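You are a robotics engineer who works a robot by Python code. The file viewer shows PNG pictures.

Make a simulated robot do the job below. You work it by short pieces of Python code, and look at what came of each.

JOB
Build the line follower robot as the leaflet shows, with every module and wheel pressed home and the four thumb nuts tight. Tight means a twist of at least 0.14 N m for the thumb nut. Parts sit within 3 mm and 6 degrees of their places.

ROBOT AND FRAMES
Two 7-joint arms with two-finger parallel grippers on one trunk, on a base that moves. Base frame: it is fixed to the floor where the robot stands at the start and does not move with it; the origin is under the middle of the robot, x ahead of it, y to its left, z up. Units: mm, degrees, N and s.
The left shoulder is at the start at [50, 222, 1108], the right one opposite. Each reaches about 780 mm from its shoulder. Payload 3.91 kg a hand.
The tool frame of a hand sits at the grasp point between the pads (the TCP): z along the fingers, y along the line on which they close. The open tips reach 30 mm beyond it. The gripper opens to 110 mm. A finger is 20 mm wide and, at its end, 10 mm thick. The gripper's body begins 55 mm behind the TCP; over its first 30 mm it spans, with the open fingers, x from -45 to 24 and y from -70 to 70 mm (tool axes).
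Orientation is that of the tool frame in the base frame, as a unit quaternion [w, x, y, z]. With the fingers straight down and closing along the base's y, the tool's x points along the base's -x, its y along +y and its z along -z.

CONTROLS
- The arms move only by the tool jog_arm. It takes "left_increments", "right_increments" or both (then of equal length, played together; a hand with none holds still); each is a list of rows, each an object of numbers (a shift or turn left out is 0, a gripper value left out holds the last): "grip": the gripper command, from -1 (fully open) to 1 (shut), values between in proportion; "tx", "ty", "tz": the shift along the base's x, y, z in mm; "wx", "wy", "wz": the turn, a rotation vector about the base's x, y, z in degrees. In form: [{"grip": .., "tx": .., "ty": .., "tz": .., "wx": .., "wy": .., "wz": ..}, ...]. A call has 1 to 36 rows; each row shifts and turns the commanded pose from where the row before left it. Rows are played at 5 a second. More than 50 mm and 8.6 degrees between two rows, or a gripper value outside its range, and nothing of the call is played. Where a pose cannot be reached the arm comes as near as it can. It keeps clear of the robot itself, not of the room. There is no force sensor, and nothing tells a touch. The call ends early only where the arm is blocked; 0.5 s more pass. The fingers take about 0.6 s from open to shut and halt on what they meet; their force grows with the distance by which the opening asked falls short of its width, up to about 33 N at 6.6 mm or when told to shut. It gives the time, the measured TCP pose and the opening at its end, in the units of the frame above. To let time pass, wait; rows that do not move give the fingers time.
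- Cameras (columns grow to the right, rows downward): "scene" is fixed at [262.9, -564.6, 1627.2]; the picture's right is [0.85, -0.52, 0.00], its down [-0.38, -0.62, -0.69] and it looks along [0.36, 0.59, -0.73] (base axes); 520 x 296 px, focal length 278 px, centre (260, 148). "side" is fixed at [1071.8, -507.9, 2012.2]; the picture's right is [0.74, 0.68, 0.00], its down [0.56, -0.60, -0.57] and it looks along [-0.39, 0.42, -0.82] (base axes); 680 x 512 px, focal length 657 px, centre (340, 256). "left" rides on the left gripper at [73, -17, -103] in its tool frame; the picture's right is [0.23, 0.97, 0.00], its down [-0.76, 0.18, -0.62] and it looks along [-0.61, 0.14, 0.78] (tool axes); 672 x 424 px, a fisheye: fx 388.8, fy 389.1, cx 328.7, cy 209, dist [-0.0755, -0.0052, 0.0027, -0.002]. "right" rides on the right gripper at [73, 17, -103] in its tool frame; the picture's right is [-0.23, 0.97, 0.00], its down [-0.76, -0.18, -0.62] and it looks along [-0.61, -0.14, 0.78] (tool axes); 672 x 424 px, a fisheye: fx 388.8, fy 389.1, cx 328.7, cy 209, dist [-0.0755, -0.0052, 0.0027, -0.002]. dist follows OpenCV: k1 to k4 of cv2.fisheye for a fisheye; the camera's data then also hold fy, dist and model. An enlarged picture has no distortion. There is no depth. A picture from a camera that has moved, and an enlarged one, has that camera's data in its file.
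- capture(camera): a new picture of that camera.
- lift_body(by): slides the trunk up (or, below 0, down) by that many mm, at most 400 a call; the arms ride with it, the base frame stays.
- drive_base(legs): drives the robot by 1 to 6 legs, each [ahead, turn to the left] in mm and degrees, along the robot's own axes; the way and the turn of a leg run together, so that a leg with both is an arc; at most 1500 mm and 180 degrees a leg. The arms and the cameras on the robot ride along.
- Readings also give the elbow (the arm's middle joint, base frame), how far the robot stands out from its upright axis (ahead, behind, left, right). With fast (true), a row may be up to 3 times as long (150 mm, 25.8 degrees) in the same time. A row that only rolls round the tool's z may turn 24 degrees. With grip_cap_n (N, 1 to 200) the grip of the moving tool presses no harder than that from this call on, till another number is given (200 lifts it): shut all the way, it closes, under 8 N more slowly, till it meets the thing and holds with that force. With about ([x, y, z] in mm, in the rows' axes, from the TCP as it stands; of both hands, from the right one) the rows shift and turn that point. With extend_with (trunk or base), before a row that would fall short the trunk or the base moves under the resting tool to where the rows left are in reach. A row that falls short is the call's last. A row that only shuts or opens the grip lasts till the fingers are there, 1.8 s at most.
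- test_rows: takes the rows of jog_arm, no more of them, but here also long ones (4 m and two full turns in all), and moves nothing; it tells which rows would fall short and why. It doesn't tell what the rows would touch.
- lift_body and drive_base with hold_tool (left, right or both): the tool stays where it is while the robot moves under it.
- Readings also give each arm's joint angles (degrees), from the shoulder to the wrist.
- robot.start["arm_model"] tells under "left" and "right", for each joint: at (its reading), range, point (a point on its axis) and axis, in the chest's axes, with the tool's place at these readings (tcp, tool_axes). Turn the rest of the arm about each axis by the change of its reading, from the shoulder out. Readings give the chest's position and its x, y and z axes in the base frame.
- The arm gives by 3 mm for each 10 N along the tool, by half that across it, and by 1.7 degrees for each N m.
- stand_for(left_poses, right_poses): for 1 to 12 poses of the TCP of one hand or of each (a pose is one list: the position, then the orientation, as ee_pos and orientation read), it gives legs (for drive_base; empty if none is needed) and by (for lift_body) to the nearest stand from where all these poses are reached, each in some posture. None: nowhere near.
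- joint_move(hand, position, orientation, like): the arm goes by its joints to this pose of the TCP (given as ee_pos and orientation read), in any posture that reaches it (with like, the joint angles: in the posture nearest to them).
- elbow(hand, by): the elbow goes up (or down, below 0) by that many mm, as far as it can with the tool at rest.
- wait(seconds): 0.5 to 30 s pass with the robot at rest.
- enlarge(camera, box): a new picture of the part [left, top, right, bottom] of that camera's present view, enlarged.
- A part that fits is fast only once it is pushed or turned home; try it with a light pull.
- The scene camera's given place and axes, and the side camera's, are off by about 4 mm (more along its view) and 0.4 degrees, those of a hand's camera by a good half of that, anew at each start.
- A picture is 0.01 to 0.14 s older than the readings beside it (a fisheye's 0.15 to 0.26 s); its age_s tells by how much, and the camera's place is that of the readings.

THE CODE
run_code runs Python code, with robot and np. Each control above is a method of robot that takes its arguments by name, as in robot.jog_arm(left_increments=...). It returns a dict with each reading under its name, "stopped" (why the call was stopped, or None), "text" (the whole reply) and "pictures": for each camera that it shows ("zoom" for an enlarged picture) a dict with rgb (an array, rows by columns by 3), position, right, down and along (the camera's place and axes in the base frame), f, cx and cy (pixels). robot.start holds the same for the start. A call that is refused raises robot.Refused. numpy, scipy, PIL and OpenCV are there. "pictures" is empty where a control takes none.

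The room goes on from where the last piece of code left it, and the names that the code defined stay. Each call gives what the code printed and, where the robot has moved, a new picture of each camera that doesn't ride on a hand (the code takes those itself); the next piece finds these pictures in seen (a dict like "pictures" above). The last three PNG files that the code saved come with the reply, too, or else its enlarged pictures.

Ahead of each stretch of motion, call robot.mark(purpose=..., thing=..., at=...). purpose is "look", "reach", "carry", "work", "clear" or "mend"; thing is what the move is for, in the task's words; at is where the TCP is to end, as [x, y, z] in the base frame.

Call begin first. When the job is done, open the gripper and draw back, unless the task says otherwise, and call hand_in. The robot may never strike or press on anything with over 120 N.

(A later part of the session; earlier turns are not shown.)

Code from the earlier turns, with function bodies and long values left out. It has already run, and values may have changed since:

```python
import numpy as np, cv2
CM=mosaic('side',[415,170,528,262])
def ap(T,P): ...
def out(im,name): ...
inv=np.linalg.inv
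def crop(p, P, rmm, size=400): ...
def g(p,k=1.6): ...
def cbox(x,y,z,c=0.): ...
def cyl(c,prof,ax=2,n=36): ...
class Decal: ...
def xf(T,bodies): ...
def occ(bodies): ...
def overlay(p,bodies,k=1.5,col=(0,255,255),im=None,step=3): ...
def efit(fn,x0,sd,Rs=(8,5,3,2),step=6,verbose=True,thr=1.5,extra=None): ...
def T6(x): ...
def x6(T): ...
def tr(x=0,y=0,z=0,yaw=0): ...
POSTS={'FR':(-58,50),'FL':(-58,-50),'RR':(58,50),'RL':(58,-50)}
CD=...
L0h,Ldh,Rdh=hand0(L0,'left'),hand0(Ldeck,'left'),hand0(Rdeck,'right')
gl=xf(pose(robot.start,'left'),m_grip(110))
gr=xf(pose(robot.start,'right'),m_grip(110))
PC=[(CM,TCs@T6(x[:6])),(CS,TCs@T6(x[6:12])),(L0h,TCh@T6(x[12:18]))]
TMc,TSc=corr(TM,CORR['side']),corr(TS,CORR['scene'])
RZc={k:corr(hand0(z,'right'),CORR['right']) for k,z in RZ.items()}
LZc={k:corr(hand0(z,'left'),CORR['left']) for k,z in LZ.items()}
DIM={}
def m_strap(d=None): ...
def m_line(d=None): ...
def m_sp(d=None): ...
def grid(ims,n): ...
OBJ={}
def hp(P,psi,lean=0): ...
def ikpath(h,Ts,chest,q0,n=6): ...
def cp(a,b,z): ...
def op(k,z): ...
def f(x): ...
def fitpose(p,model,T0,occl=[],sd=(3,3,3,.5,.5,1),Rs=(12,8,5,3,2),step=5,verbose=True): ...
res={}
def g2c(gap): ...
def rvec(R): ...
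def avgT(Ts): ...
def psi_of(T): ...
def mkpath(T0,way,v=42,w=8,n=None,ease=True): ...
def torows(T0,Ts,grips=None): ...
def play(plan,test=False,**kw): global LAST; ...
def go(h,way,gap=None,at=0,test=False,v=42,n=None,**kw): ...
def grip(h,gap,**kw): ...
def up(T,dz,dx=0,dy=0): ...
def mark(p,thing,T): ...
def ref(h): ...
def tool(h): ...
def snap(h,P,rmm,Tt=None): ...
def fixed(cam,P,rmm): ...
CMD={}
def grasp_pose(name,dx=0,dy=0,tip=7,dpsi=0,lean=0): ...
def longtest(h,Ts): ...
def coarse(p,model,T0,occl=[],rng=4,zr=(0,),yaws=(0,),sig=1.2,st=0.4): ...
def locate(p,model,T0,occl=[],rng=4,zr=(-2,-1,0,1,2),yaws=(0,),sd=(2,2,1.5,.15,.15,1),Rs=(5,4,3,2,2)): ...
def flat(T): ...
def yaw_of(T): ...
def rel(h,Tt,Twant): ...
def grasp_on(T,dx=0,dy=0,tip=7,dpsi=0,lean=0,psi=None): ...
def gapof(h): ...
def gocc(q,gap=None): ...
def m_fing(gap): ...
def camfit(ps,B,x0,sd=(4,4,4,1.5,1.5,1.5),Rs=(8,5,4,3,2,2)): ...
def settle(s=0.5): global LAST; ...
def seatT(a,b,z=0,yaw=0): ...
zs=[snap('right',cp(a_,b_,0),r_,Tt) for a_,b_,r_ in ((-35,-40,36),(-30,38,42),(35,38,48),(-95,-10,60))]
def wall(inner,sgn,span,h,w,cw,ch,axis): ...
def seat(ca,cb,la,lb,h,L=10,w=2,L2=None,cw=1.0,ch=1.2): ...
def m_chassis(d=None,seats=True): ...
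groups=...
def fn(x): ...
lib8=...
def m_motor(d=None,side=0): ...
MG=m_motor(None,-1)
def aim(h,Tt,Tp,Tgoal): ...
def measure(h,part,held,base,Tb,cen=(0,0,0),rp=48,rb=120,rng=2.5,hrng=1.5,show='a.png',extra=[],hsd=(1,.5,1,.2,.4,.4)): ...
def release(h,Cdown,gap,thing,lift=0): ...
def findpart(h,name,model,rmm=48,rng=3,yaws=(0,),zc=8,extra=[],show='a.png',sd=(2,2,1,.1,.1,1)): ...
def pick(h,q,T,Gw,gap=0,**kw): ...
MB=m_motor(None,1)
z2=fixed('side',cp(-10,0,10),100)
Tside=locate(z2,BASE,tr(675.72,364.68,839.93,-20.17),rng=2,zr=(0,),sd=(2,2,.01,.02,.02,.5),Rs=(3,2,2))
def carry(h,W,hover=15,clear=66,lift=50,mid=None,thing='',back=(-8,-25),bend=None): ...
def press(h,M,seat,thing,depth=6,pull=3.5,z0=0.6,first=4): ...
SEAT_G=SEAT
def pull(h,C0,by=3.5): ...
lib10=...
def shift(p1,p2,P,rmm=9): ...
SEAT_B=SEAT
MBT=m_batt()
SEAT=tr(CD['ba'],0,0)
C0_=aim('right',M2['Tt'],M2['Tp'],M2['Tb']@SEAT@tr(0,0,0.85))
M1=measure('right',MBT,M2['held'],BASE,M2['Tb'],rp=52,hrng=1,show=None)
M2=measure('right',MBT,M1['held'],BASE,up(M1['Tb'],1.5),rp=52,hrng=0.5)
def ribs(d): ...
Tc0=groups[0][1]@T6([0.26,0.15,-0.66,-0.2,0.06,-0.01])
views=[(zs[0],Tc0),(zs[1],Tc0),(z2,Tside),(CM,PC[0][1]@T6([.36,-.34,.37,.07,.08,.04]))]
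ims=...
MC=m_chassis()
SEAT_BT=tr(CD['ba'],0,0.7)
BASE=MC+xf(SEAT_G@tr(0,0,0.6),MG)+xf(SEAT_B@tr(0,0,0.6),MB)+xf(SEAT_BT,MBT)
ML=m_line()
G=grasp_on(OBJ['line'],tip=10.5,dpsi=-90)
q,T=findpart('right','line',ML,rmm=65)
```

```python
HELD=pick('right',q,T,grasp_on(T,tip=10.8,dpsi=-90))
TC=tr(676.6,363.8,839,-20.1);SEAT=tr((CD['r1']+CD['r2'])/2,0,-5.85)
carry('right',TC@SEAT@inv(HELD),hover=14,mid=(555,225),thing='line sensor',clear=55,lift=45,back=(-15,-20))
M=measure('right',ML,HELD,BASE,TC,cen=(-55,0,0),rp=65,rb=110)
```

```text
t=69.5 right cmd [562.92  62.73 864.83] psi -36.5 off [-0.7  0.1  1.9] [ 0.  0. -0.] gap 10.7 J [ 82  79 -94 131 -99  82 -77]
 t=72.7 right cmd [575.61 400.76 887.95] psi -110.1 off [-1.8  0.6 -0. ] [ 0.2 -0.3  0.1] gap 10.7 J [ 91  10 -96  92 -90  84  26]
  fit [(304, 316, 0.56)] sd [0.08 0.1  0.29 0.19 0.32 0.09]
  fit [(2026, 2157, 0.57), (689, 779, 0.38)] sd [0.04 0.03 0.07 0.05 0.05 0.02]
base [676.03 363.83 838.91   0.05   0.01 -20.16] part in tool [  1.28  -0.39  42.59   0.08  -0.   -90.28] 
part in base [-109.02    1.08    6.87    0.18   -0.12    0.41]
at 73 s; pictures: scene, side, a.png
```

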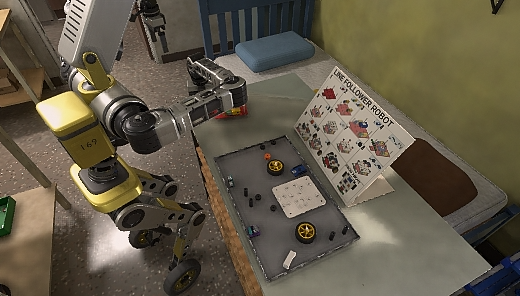

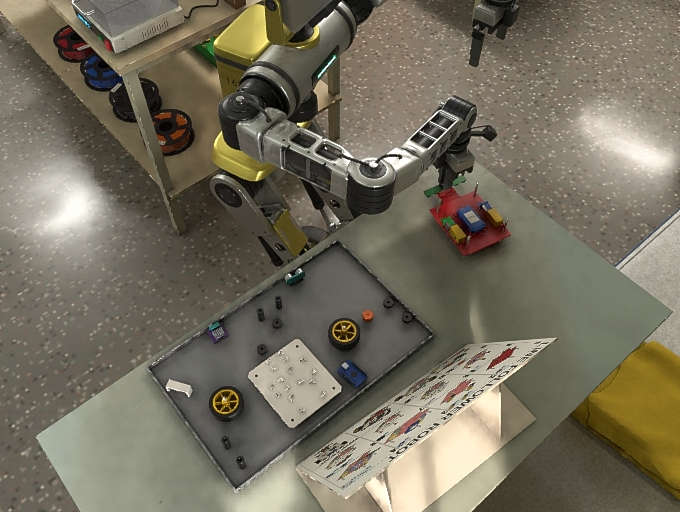

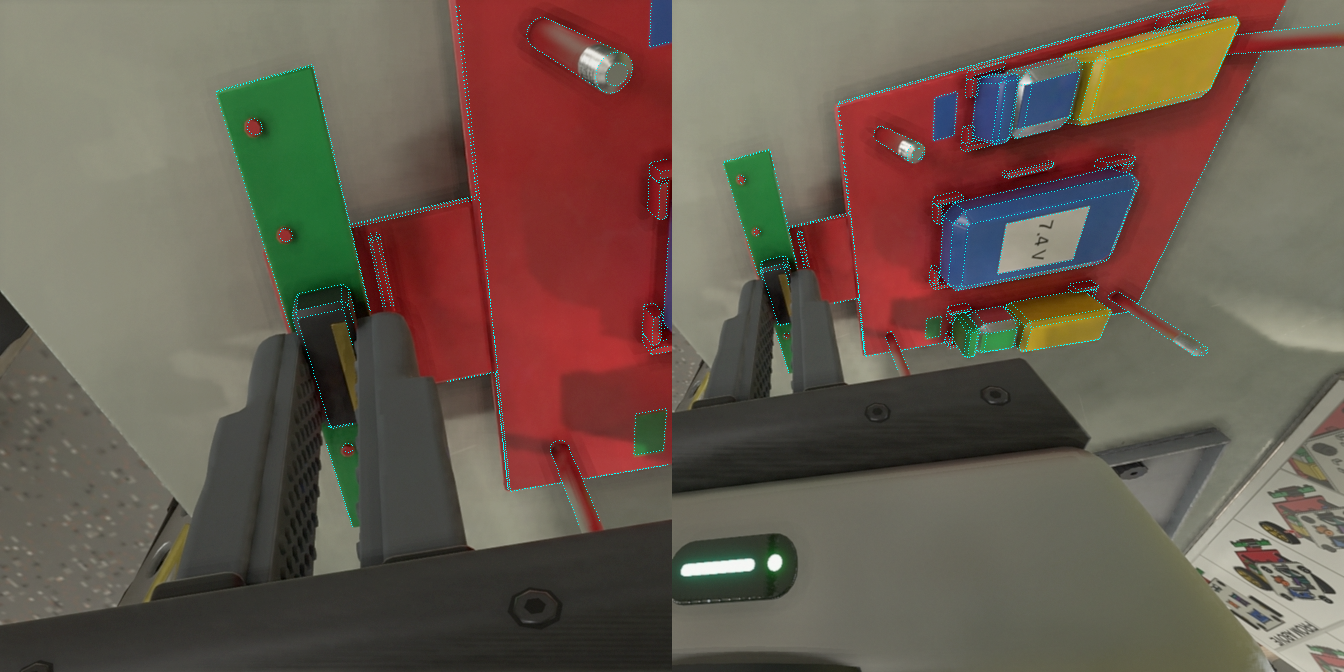

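```python
Tt=M['Tt'];za=snap('right',ap(M['Tb'],[-103,18,3]),26,Tt);zb=snap('right',ap(M['Tp'],[0,35,7]),30,Tt);zc=fixed('side',ap(M['Tb'],[-105,0,5]),60)
lk=list(DIM['line'])
grp=[([M['q'],za,zb],M['Tp'],gocc(za)),([q],T,gocc(q,28)),([TMc],OBJ['line'],[]),([TSc],OBJ['line'],[]),([LZc['line']],OBJ['line'],gl)];n=len(grp)
def fn(x):
    B=m_line(dict(zip(lk,x[6*n:])));o=[]
    for i,(ps,T_,oc) in enumerate(grp):
        Bi=xf(T_@T6(x[6*i:6*i+6]),B)+oc;o+=[(p,Bi) for p in ps]
    return o
sdl=[0.02 if k in('z1','z0') else 0.4 for k in lk]
x=efit(fn,np.r_[np.zeros(6*n),[DIM['line'][k] for k in lk]],np.r_[[1,1,1.5,.15,.15,.3]*n,sdl],Rs=(8,6,4,3,2,2),step=4)
print(x[:6*n].reshape(-1,6),{k:round(float(v),2) for k,v in zip(lk,x[6*n:])});V=fn(x)
DIM['line'].update({k:float(v) for k,v in zip(lk,x[6*n:])});ML=m_line();Tp=M['Tp']@T6(x[:6]);print(x6(inv(M['Tb'])@Tp),x6(inv(Tt)@Tp)[:3])
def tongue(d):
    d={**CD,**d};return [cbox((r-d['sw'],r+d['sw']),(-d.get('rl',20),d.get('rl',20)),(0.3,d['rh2']),0.6) for r in (d['r1'],d['r2'])]
tk=['r1','r2','sw','rh2','rl']
tv=[(za,M['Tb'],gocc(za)+occ(xf(Tp,ML))),(z2,Tside,[]),(CM,views[3][1],[]),(L0h,PC[2][1]@T6([.06,.04,-.23,.07,-.05,.02]),gl),(res['L1'][0],res['L1'][1]@T6([.37,-.14,-.77,0,-.11,.02]),[]),(res['R1'][0],res['R1'][1]@T6([-1.7,-2.06,3.1,-.36,.19,.1]),[])]
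fn2=lambda y:[(p,xf(T_,tongue(dict(zip(tk,y))))+oc) for p,T_,oc in tv]
y=efit(fn2,[-118.5,-96.7,1.3,3.6,20],[.5,.5,.3,.4,.5],Rs=(3,2,2),step=3);print(y)
V2=fn2(y)
out(np.vstack([np.hstack([overlay(za,V[1][1]+V2[0][1]),overlay(*V[2])]),np.hstack([overlay(crop(V2[i][0],ap(tv[i][1],[-108,0,2]),30,336),V2[i][1]) for i in (1,3,4,5)])]),'a.png')
```

```text
fit [(380, 395, 0.47), (610, 670, 0.32), (592, 641, 0.36), (687, 732, 0.39), (395, 400, 0.29), (232, 234, 0.48), (611, 625, 0.32)] sd [0.04 0.08 0.2  0.13 0.12 0.04 0.05 0.11 0.29 0.13 0.14 0.05 0.15 0.66 1.06 0.14 0.15 0.1  0.77 0.27 0.9  0.14 0.15 0.24 0.05 0.34 0.72 0.14 0.14
 0.05 0.05 0.01 0.02 0.02 0.03 0.02 0.08 0.02 0.04]
[[ 0.03  0.02  0.67 -0.09  0.15 -0.01]
 [ 0.   -0.01  0.35  0.03 -0.06 -0.04]
 [-0.    0.09  0.25 -0.01 -0.02 -0.  ]
 [ 0.12  0.28  0.32 -0.01  0.01  0.03]
 [-0.06  0.37  1.29 -0.04 -0.01 -0.02]] {'L': 54.97, 'w': 9.0, 'z0': 5.85, 'z1': 7.45, 'bl': 14.93, 'bw': 6.0, 'bh': 17.63, 'bx': 0.01, 'lx': -3.86}
[-108.99    1.11    7.54    0.09    0.03    0.4 ] [ 1.3  -0.36 41.92]
  fit [(253, 334, 0.39), (283, 323, 0.76), (294, 334, 0.8), (311, 371, 0.6), (421, 464, 0.58), (398, 430, 0.61)] sd [0.04 0.02 0.02 0.08 0.06]
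[-118.39  -96.76    1.08    2.85   19.94]
at 73 s; pictures: a.png
```

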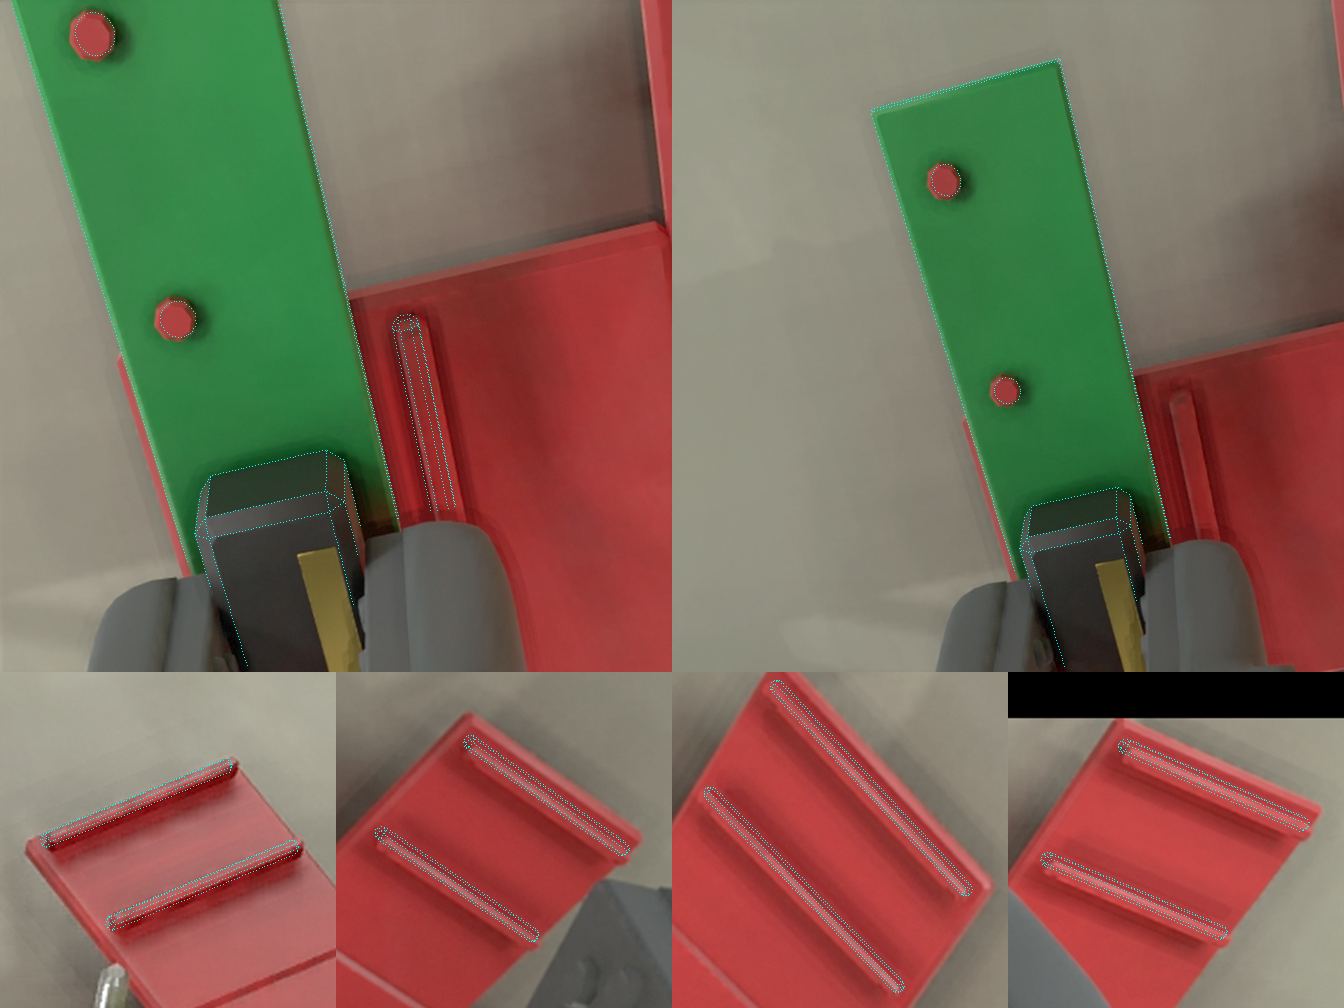

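```python
CD.update(r1=-118.25,r2=-96.6,rh2=4.4);MC=m_chassis()
def mkbase(): return MC+xf(SEAT_G@tr(0,0,0.6),MG)+xf(SEAT_B@tr(0,0,0.6),MB)+xf(SEAT_BT,MBT)
BASE=mkbase();SEAT=tr(-107.45,0,-5.85)
M['Tp']=Tp;M['held']=inv(Tt)@Tp
C0_=press('right',M,SEAT,'line sensor',depth=3,first=5)
M1=measure('right',ML,M['held'],BASE,M['Tb'],cen=(-55,0,0),rp=65,rb=110,hrng=0)
```

```text
t=74.8 right cmd [576.66 399.2  872.16] psi -110.5 off [-2.4 -0.6  4.1] [ 0.2 -0.4 -0. ] gap 10.7 J [ 89  10 -97  92 -91  83  26]
  fit [(2005, 2208, 0.58), (674, 757, 0.77)] sd [0.04 0.03 0.06 0.04 0.04 0.02]
base [675.05 364.21 839.84   0.42   0.01 -20.34] part in tool [  1.3   -0.36  41.92   0.26   0.05 -90.26] 
part in base [-106.39   -0.57   -5.64   -0.24   -0.22    0.1 ]
at 75 s; pictures: scene, side, a.png
```

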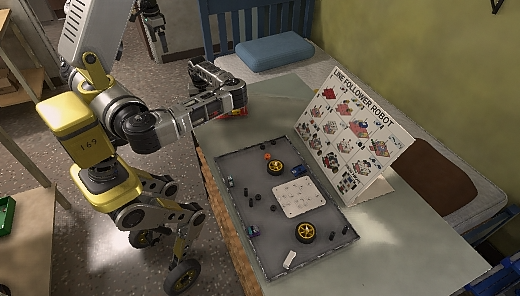

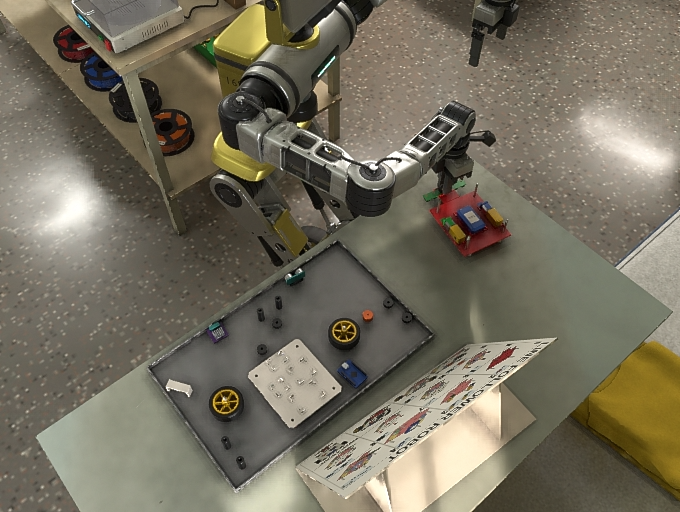

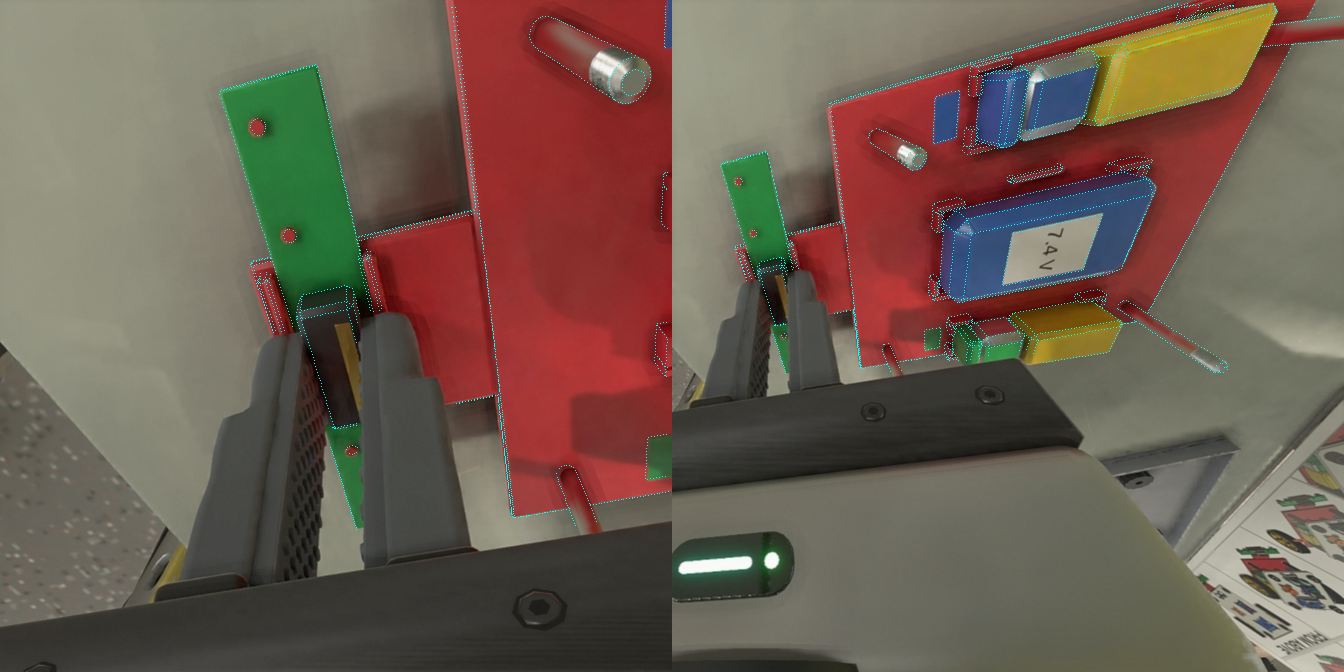

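```python
play({'right':([up(C0_,-5),up(C0_,-7)],None)});settle()
Tt=tool('right');za=snap('right',ap(Tt,[18,0,36]),30,Tt);zw=snap('right',ap(M1['Tb'],[-55,0,0]),110,Tt);Tb1=Tt@inv(M1['Tt'])@M1['Tb']
pull('right',C0_,3.5)
Tt2=tool('right');zb=snap('right',ap(Tt2,[18,0,36]),30,Tt2);zw2=snap('right',ap(M1['Tb'],[-55,0,0]),110,Tt2)
for P in ([-96.6,19,3],[-119,20,2],[-73,22,0]): print(shift(za,zb,ap(Tb1,P),6))
for P in ([-72,62,0],[0,0,20],[38,50,22]): print(shift(zw,zw2,ap(Tb1,P),14))
out(np.hstack([g(za),g(zb)]),'a.png')
```

```text
t=75.8 right cmd [576.66 399.2  868.16] psi -110.5 off [-2.3 -0.4  8.1] [ 0.1 -0.3 -0. ] gap 10.7 J [ 89  10 -97  91 -91  83  26]
 t=77.3 right cmd [576.66 399.2  878.66] psi -110.5 off [-0.9  0.6  0.9] [ 0.3  0.4 -0. ] gap 10.7 J [ 90  10 -96  91 -90  83  26]
[-0.02 -0.    0.98]
[-0.01  0.04  0.97]
[-0.01 -0.04  0.99]
[-0.09  0.02  0.98]
[-0.53 -0.37  0.99]
[-1.41  0.32  0.98]
at 78 s; pictures: scene, side, a.png
```

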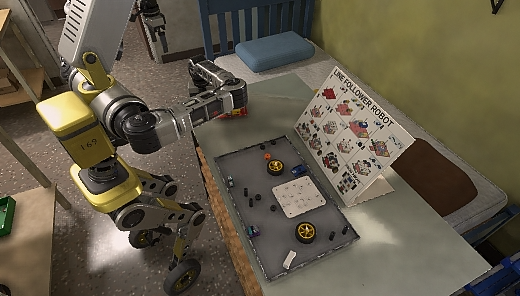

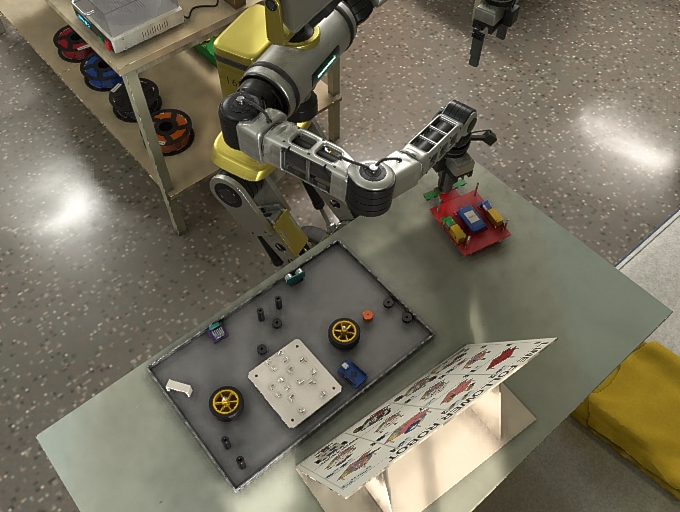

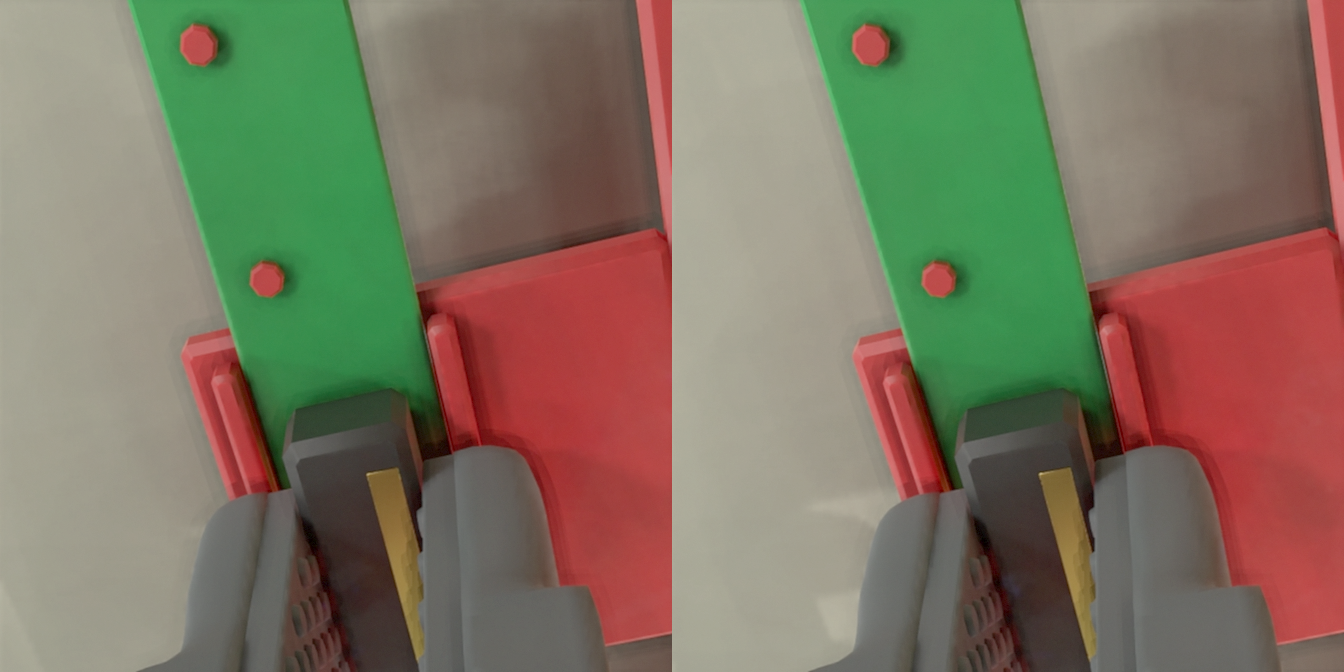

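```python
SEAT_L=tr(-107.3,0,-5.4)
release('right',up(C0_,0),30,'line sensor')
MS=m_strap()
G=grasp_on(OBJ['strap'],tip=13.5)
mark('reach','battery strap',G)
go('right',[up(CMD['right'],55,-3,-5),hp([575,30,950],-87),up(G,36)],v=[35,48,46],gap=54,at=5)
q,T=findpart('right','strap',MS,rmm=42,zc=12)
```

```text
t=78.6 right cmd [576.66 399.2  875.16] psi -110.5 off [-0.8 -0.4  0.9] [ 0.  -0.3 -0.1] gap 29.8 J [ 89  10 -97  91 -91  83  26]
 t=83.9 right cmd [ 502.37 -338.14  902.82] psi -64.2 off [-2.6 -1.7  1.4] [ 0.2  0.3 -0.1] gap 53.6 J [  96  118  -95   83  -93   90 -136]
  fit [(318, 339, 0.27)] sd [0.1  0.05 0.22 0.1  0.1  0.11]
strap [ 500.25 -338.08  824.67    0.01   -0.02  -64.04] was [ 502.37 -338.14  823.32    0.      0.    -64.18]
at 84 s; pictures: scene, side, a.png
```

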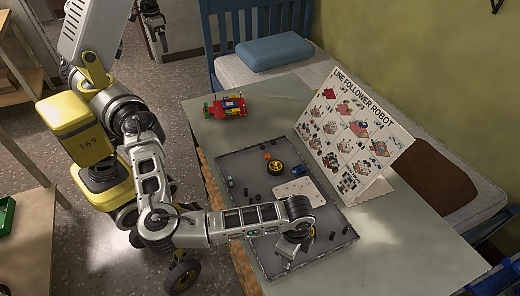

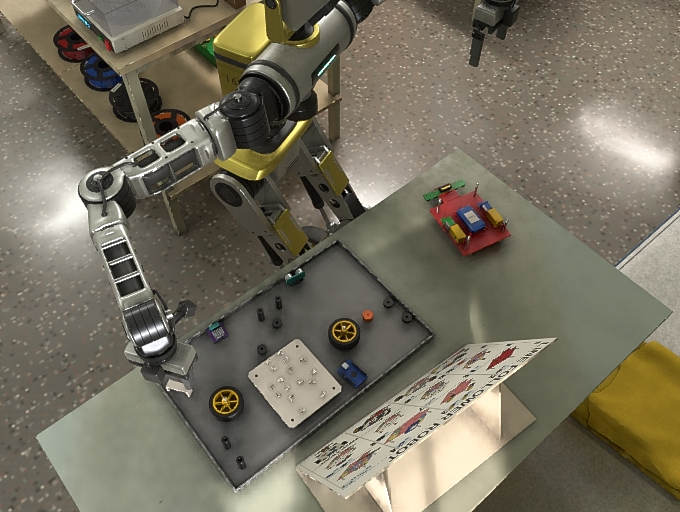

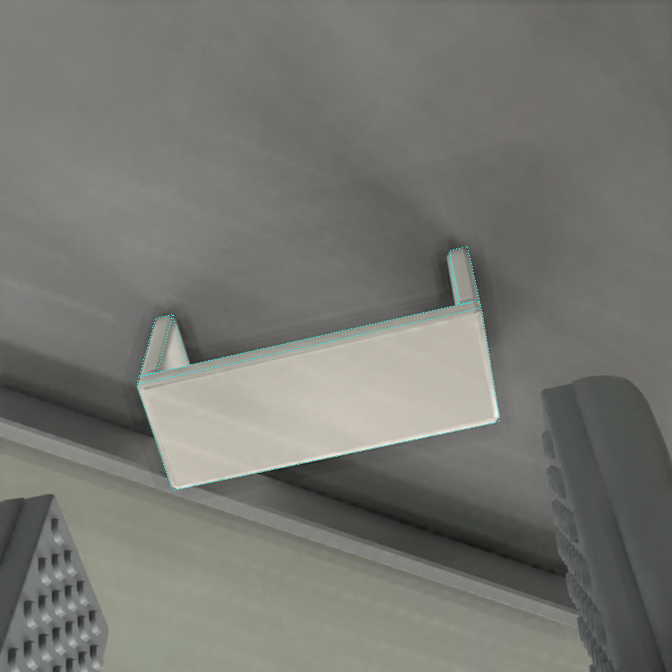

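```python
lib8+=r'''
def m_strap(d=None):
    d={**DIM['strap'],**(d or {})}
    return [cbox((-d['w'],d['w']),(-d['L'],d['L']),(d['h']-d['t2'],d['h']),d['c'])]+[cbox((-d['w'],d['w']),sorted((s*d['L'],s*(d['L']-d['t']))),(0,d['h']-d['o']),d['c']) for s in(1,-1)]
def refine(kind,mf,grp,fix=(),sd=0.4,Rs=(6,4,3,2,2),psd=(1,1,1.5,.15,.15,.3)):
    ks=[k for k in DIM[kind] if k not in fix];n=len(grp)
    def fn(x):
        B=mf(dict(zip(ks,x[6*n:])));o=[]
        for i,(ps,T_,oc) in enumerate(grp):
            Bi=xf(T_@T6(x[6*i:6*i+6]),B)+oc;o+=[(p,Bi) for p in ps]
        return o
    x=efit(fn,np.r_[np.zeros(6*n),[DIM[kind][k] for k in ks]],np.r_[list(psd)*n,np.ones(len(ks))*sd],Rs=Rs,step=4,verbose=False)
    V=fn(x);DIM[kind].update({k:float(v) for k,v in zip(ks,x[6*n:])});print({k:round(v,2) for k,v in DIM[kind].items()})
    return [g_[1]@T6(x[6*i:6*i+6]) for i,g_ in enumerate(grp)],V
'''
open('lib8.py','w').write(lib8); exec(lib8)
DIM['strap'].update(L=22.5,w=8,h=22.4,t=2.8,t2=2.5,c=0.55,o=2)
qs=snap('right',ap(T,[0,0,12]),28,q['Tt'])
Ts_,V=refine('strap',m_strap,[([qs],up(T,-0.7),[]),([TMc],OBJ['strap'],[]),([TSc],OBJ['strap'],[]),([RZc['strap']],OBJ['strap'],gr)])
MS=m_strap();T=Ts_[0];print(x6(T));out(overlay(*V[0]),'b.png')
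HELD=pick('right',q,T,grasp_on(T,tip=13))
z2=fixed('side',cp(-20,0,10),110);BASE=mkbase()+xf(SEAT_L,ML)
Tside=locate(z2,BASE,Tside,rng=2,zr=(0,),sd=(2,2,.01,.02,.02,.5),Rs=(3,2,2));print(x6(Tside))
TC=up(Tside,-0.8);SEAT=tr(CD['ba'],0,0)
carry('right',TC@SEAT@inv(HELD),hover=27,mid=(600,20),thing='battery strap',clear=60,lift=55)
M=measure('right',MS,HELD,BASE,TC,cen=(0,0,0),rp=42)
```

```text
{'L': 22.51, 'w': 8.33, 'h': 22.3, 't': 3.1, 't2': 1.51, 'c': 0.74, 'o': 1.72}
[ 500.2  -338.36  823.91    0.06   -0.12  -64.03]
 t=86.3 right cmd [ 502.46 -336.69  865.68] psi -63.9 off [-3.  -0.5  0.4] [0.2 0.1 0. ] gap 44.2 J [  96  117 -102   83  -92   83 -136]
  fit [(2158, 2246, 0.59)] sd [0.05 0.04 0.01 0.02 0.02 0.04]
[677.64 364.81 839.93  -0.    -0.01 -20.23]
 t=91.8 right cmd [677.89 364.68 909.13] psi -20.2 off [-1.4  1.5  1. ] [ 0.2 -0.  -0.2] gap 44.2 J [ 89  14 -91  76 -90  88 -84]
  fit [(502, 527, 0.44)] sd [0.15 0.06 0.19 0.16 0.22 0.12]
  fit [(1338, 1456, 0.48), (1763, 1927, 0.53)] sd [0.03 0.02 0.05 0.07 0.04 0.03]
base [676.64 364.11 837.96  -0.15   0.32 -20.19] part in tool [-0.98 -0.22 42.68 -0.06 -0.93  0.  ] 
part in base [ 0.3   0.98 28.75  0.5  -1.19 -0.2 ]
at 92 s; pictures: scene, side, b.png, a.png
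```

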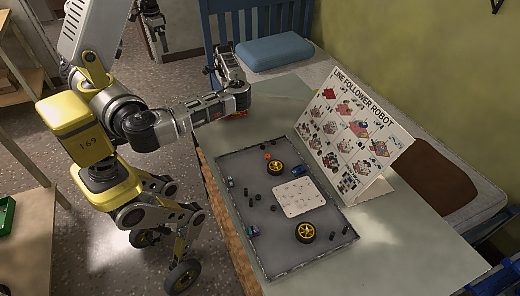

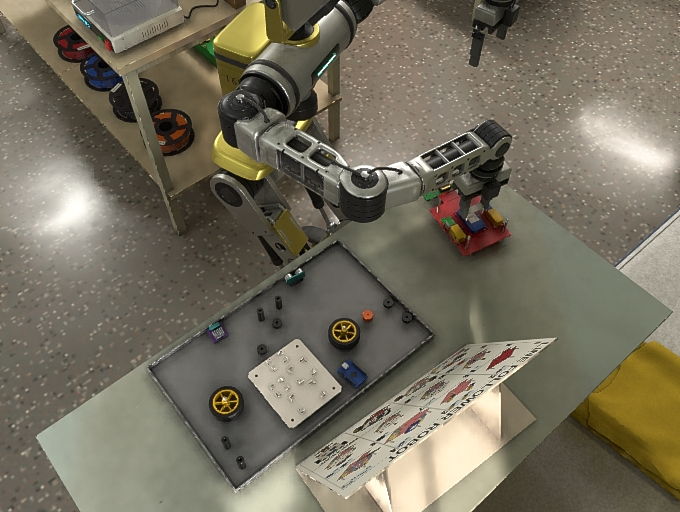

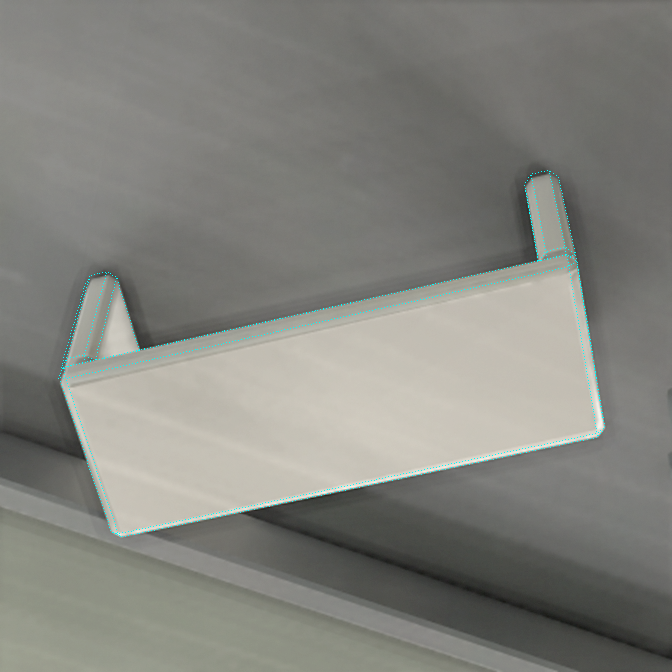

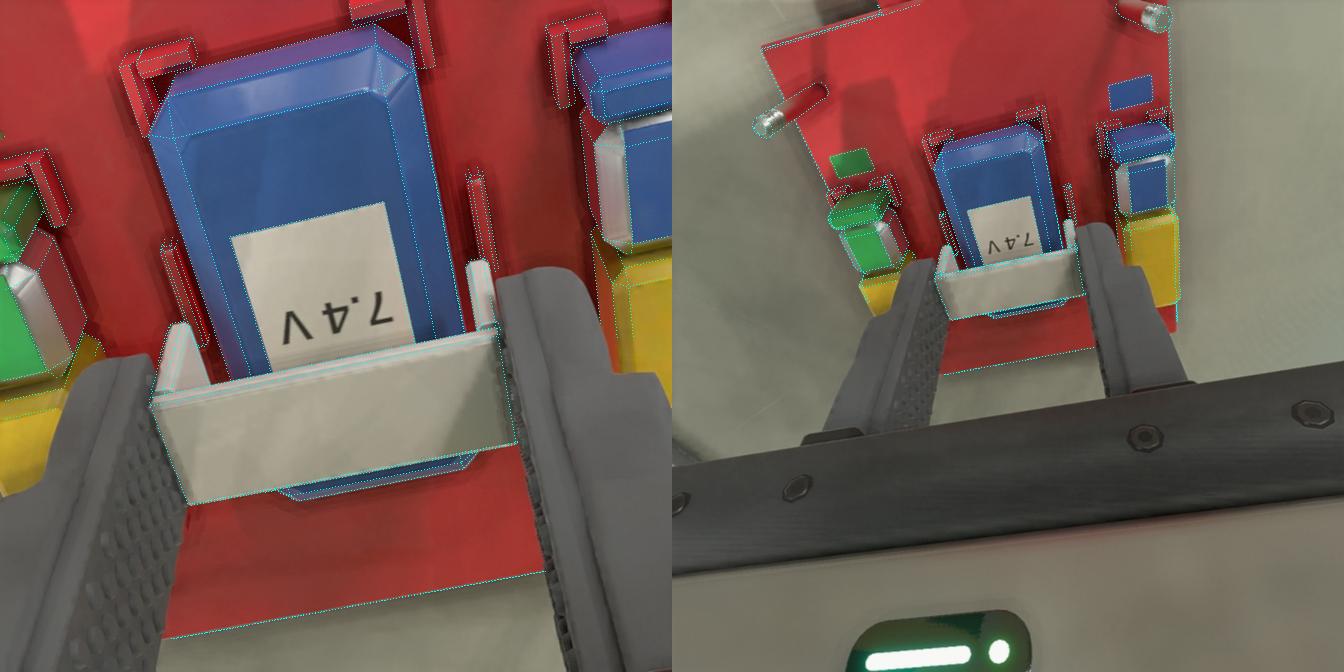

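```python
lib10+=r'''
def insert(h,M,seat,thing,zs,depth=6.5,z0=0.6):
    C0=aim(h,M['Tt'],M['Tp'],M['Tb']@seat@tr(0,0,z0));mark('work',thing,C0)
    play({h:([up(C0,z) for z in list(zs)+[-1,-depth*0.6,-depth]],None)});settle();return C0
def pulltest(h,C0,M1,Ps,by=3.5,rmm=70,cen=None):
    P0=M1['Tp'][:3,3] if cen is None else ap(M1['Tb'],cen);za=snap(h,P0,rmm,M1['Tt']);pull(h,C0,by);zb=snap(h,P0,rmm,M1['Tt'])
    print('tool rose',round(tool(h)[2,3]-M1['Tt'][2,3],1),'shifts',[tuple(map(float,shift(za,zb,ap(M1['Tb'],P),9))) for P in Ps]);return za,zb
'''
open('lib10.py','w').write(lib10); exec(lib10)
C0_=insert('right',M,SEAT,'battery strap',(25,20,13,7,3.5,1.5),depth=7)
M1=measure('right',MS,M['held'],BASE,M['Tb'],rp=42,hrng=0)
e=x6(inv(M1['Tb']@SEAT)@M1['Tp'])
if abs(e[:2]).max()<1 and e[2]<2: za,zb=pulltest('right',C0_,M1,[[-34,50,0],[-34,-50,0],[-36,20,5],[-36,-20,5]],by=4,rmm=80,cen=[-15,0,0])
```

```text
t=94.2 right cmd [677.38 363.72 873.98] psi -20.0 off [-0.2  0.6  9.8] [ 0.1 -0.1  0.2] gap 44.2 J [ 87  14 -92  75 -92  86 -85]
  fit [(1496, 1590, 0.49), (1412, 1628, 0.59)] sd [0.03 0.02 0.04 0.06 0.05 0.03]
base [678.63 363.53 838.55  -0.1    0.19 -20.22] part in tool [-0.98 -0.22 42.68 -0.06 -0.93  0.  ] 
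part in base [-0.24  0.06  2.3   0.3  -1.1   0.32]
at 95 s; pictures: scene, side, a.png
```

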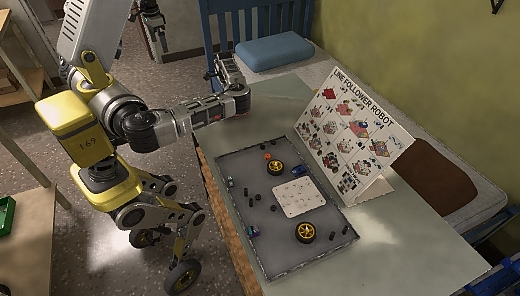

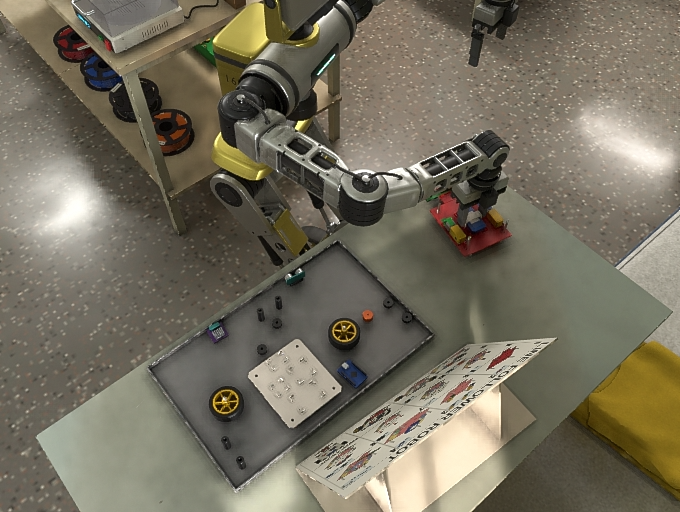

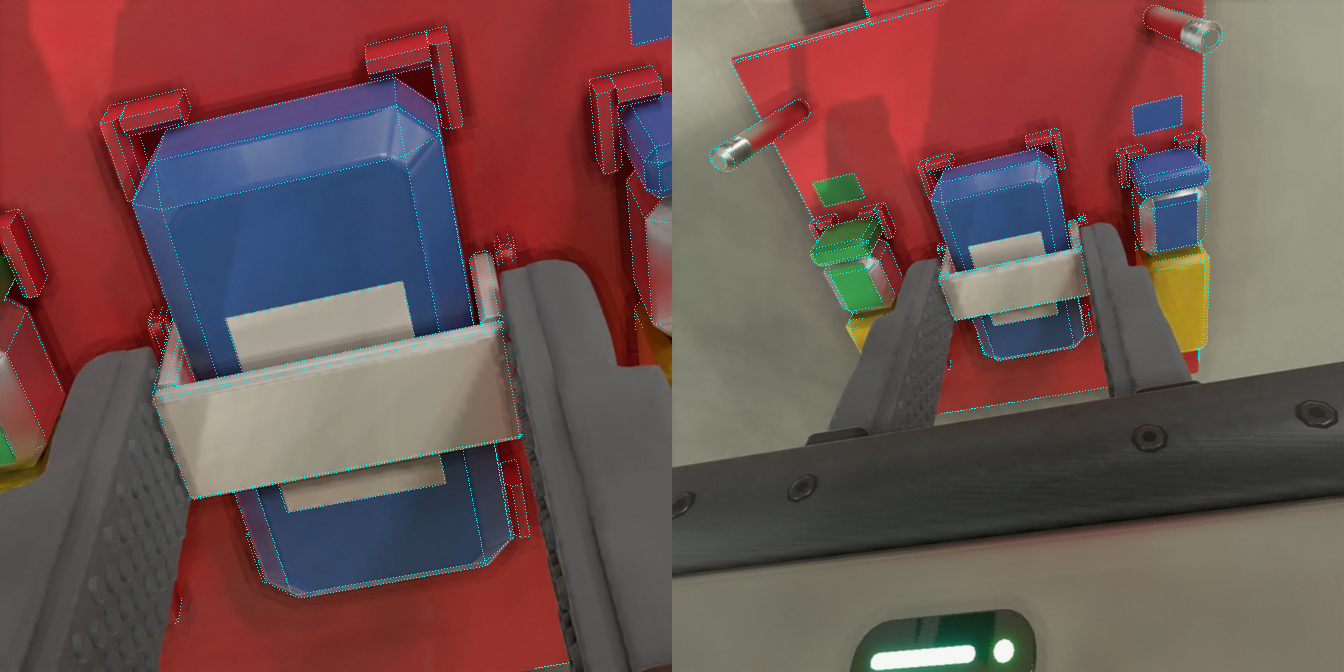

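```python
za,zb=pulltest('right',C0_,M1,[[-34,50,0],[-34,-50,0],[-36,20,5],[-36,-20,5]],by=5,rmm=80,cen=[-15,0,0])
out(np.hstack([g(za),g(zb)])[::2,::2],'a.png')
```

```text
t=95.7 right cmd [677.38 363.72 885.98] psi -20.0 off [-0.5  0.3 -1.1] [-0.1  0.   0.1] gap 44.2 J [ 87  14 -92  75 -92  86 -85]
tool rose 1.5 shifts [(-0.15, -0.01, 1.0), (0.01, -0.05, 0.99), (-0.01, -0.06, 0.98), (0.03, -0.07, 0.98)]
at 96 s; pictures: scene, side, a.png
```

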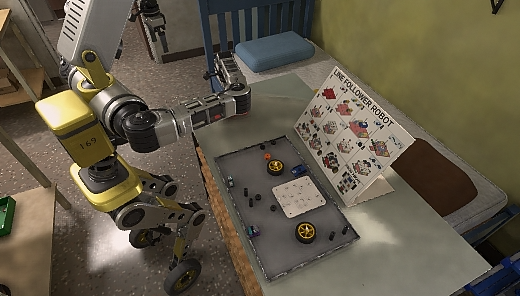

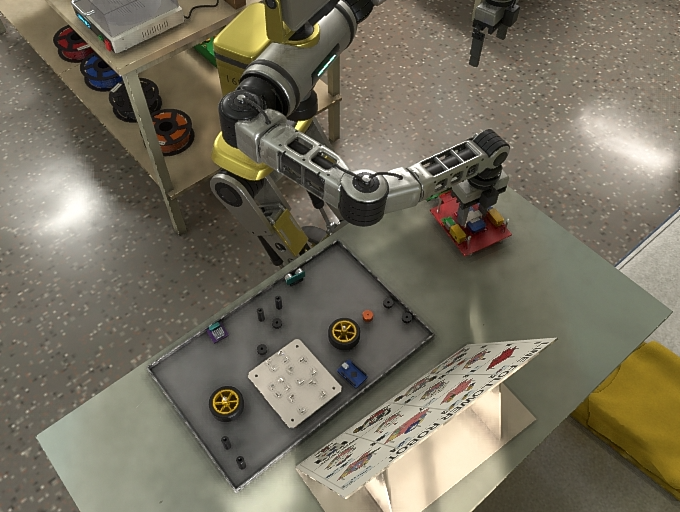

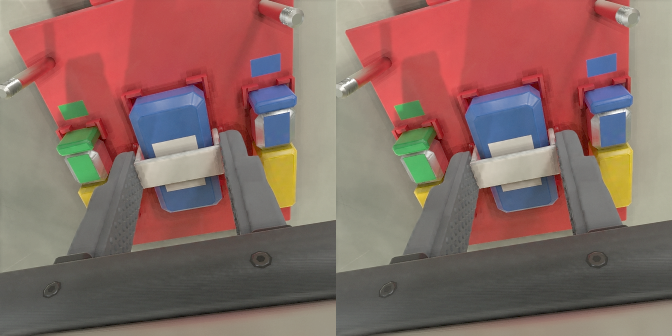

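```python
release('right',up(C0_,1.5),53,'battery strap')
SEAT_S=tr(0,0,1.0)
MSP=m_sp()
G=grasp_on(OBJ['s1'],tip=19,psi=-25)
mark('reach','spacer',G)
go('right',[up(CMD['right'],50),hp([605,140,950],-22),up(G,32)],v=[35,48,42],gap=30,at=4)
q,T=findpart('right','s1',MSP,rmm=30,zc=20,sd=(2,2,1,.1,.1,.01))
```

```text
t=96.8 right cmd [677.38 363.72 882.48] psi -20.0 off [-0.8  1.5  1.6] [ 0.1 -0.1  0.2] gap 52.9 J [ 87  14 -92  75 -92  86 -85]
 t=100.9 right cmd [509.53 -76.9  904.2 ] psi -25.0 off [-2.  -1.1  0.5] [ 0.2 -0.3  0.2] gap 30.0 J [  87  113  -90  134  -91   87 -120]
  fit [(231, 235, 0.29)] sd [0.12 0.1  0.33 0.07 0.08 0.01]
s1 [507.8  -77.98 823.8   -0.05  -0.04  -0.2 ] was [509.53 -76.9  823.2    0.     0.    -0.2 ]
at 101 s; pictures: scene, side, a.png
```

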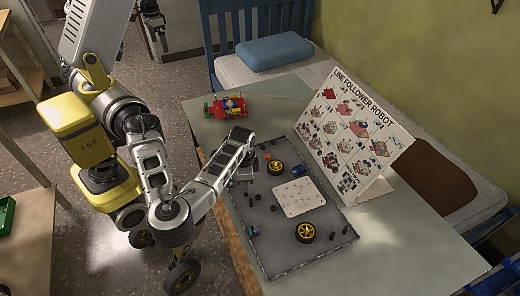

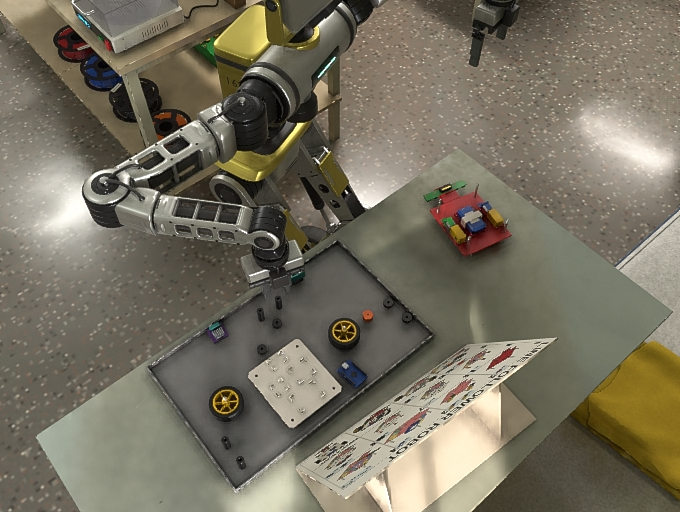

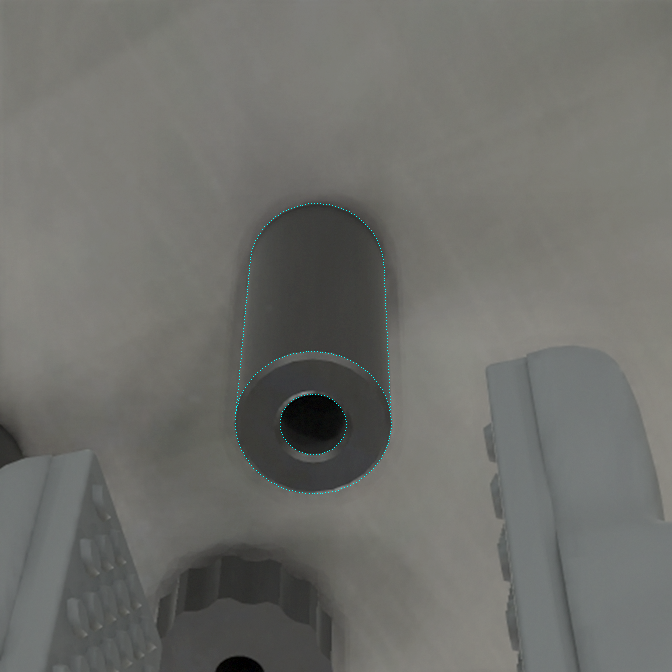

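```python
lib8+=r'''
def m_sp(d=None):
    d={**DIM['sp'],**(d or {})};r,h,c=d['r'],d['h'],d['c']
    return [cyl([0,0,0],[(r-c,0),(r,c),(r,h-c),(r-c,h)],n=48),Decal(cyl([0,0,0],[(d['ri']+c,h+0.02)],n=32),[0,0,1])]
'''
open('lib8.py','w').write(lib8); exec(lib8)
DIM['sp'].update(r=7,h=35,c=0.5,ri=3)
qn=snap('right',op('n3',8),20,q['Tt']);qs=snap('right',ap(T,[0,0,18]),20,q['Tt'])
Ts_,V=refine('sp',m_sp,[([qs],up(T,-0.5),[]),([TMc],OBJ['s1'],[]),([TSc],OBJ['s1'],[]),([TMc],OBJ['s4'],[]),([TSc],OBJ['s4'],[])],psd=(1,1,.7,.15,.15,.01),Rs=(4,3,2,2))
MSP=m_sp();T=Ts_[0];print(x6(T));out(np.hstack([overlay(*V[0],k=1.8),g(qn,1.8)]),'b.png')
Gw=grasp_on(T,tip=19,psi=-25)
HELD=pick('right',q,T,Gw);HELD=inv(Gw)@tr(*T[:3,3],-25)
BASE=mkbase()+xf(SEAT_L,ML)+xf(SEAT_S,MS)
def sidebase(T0,B,cen=(-20,0,10),rmm=110,oc=[]):
    z=fixed('side',ap(T0,cen),rmm);T=locate(z,B,T0,oc,rng=2.5,zr=(0,),sd=(2,2,.01,.02,.02,.5),Rs=(3,2,2));print('side',x6(T));return T,z
Tside,z2=sidebase(Tside,BASE);TC=up(Tside,-0.8,-0.5,-0.3)
SEAT=tr(*POSTS['FL'],0)
carry('right',TC@SEAT@inv(HELD),hover=55,mid=(560,130),thing='spacer',clear=72,lift=50,back=(-5,-22))
M=measure('right',MSP,HELD,BASE,TC,cen=(-40,-20,10),rp=36,rb=100,hsd=(1,.5,1,.2,.4,.01))
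```

```text
{'r': 6.91, 'h': 35.15, 'ri': 2.97, 'c': 0.5}
[507.86 -78.   823.36  -0.01  -0.05  -0.2 ]
 t=103.0 right cmd [509.92 -77.63 871.76] psi -25.1 off [-2.2 -0.3  0. ] [ 0.   0.  -0.2] gap 12.3 J [  87  112  -98  133  -97   81 -119]
  fit [(2282, 2372, 0.59)] sd [0.04 0.04 0.01 0.02 0.02 0.04]
side [678.94 364.39 839.93   0.    -0.01 -20.23]
 t=106.7 right cmd [606.7  337.24 943.11] psi -20.2 off [-1.   0.9  1.2] [ 0.2 -0.   0.1] gap 12.3 J [ 92  22 -88  98 -87  92 -70]
  fit [(166, 174, 0.28)] sd [0.18 0.09 0.39 0.13 0.15 0.01]
  fit [(2091, 2250, 0.65), (943, 1121, 0.84)] sd [0.04 0.02 0.08 0.07 0.07 0.03]
base [678.39 363.62 838.51   0.11   0.22 -20.06] part in tool [-0.01 -0.16 49.42 -0.03 -0.2  -0.  ] 
part in base [-60.09 -49.46  56.48  -0.09  -0.19   0.01]
at 107 s; pictures: scene, side, b.png, a.png
```

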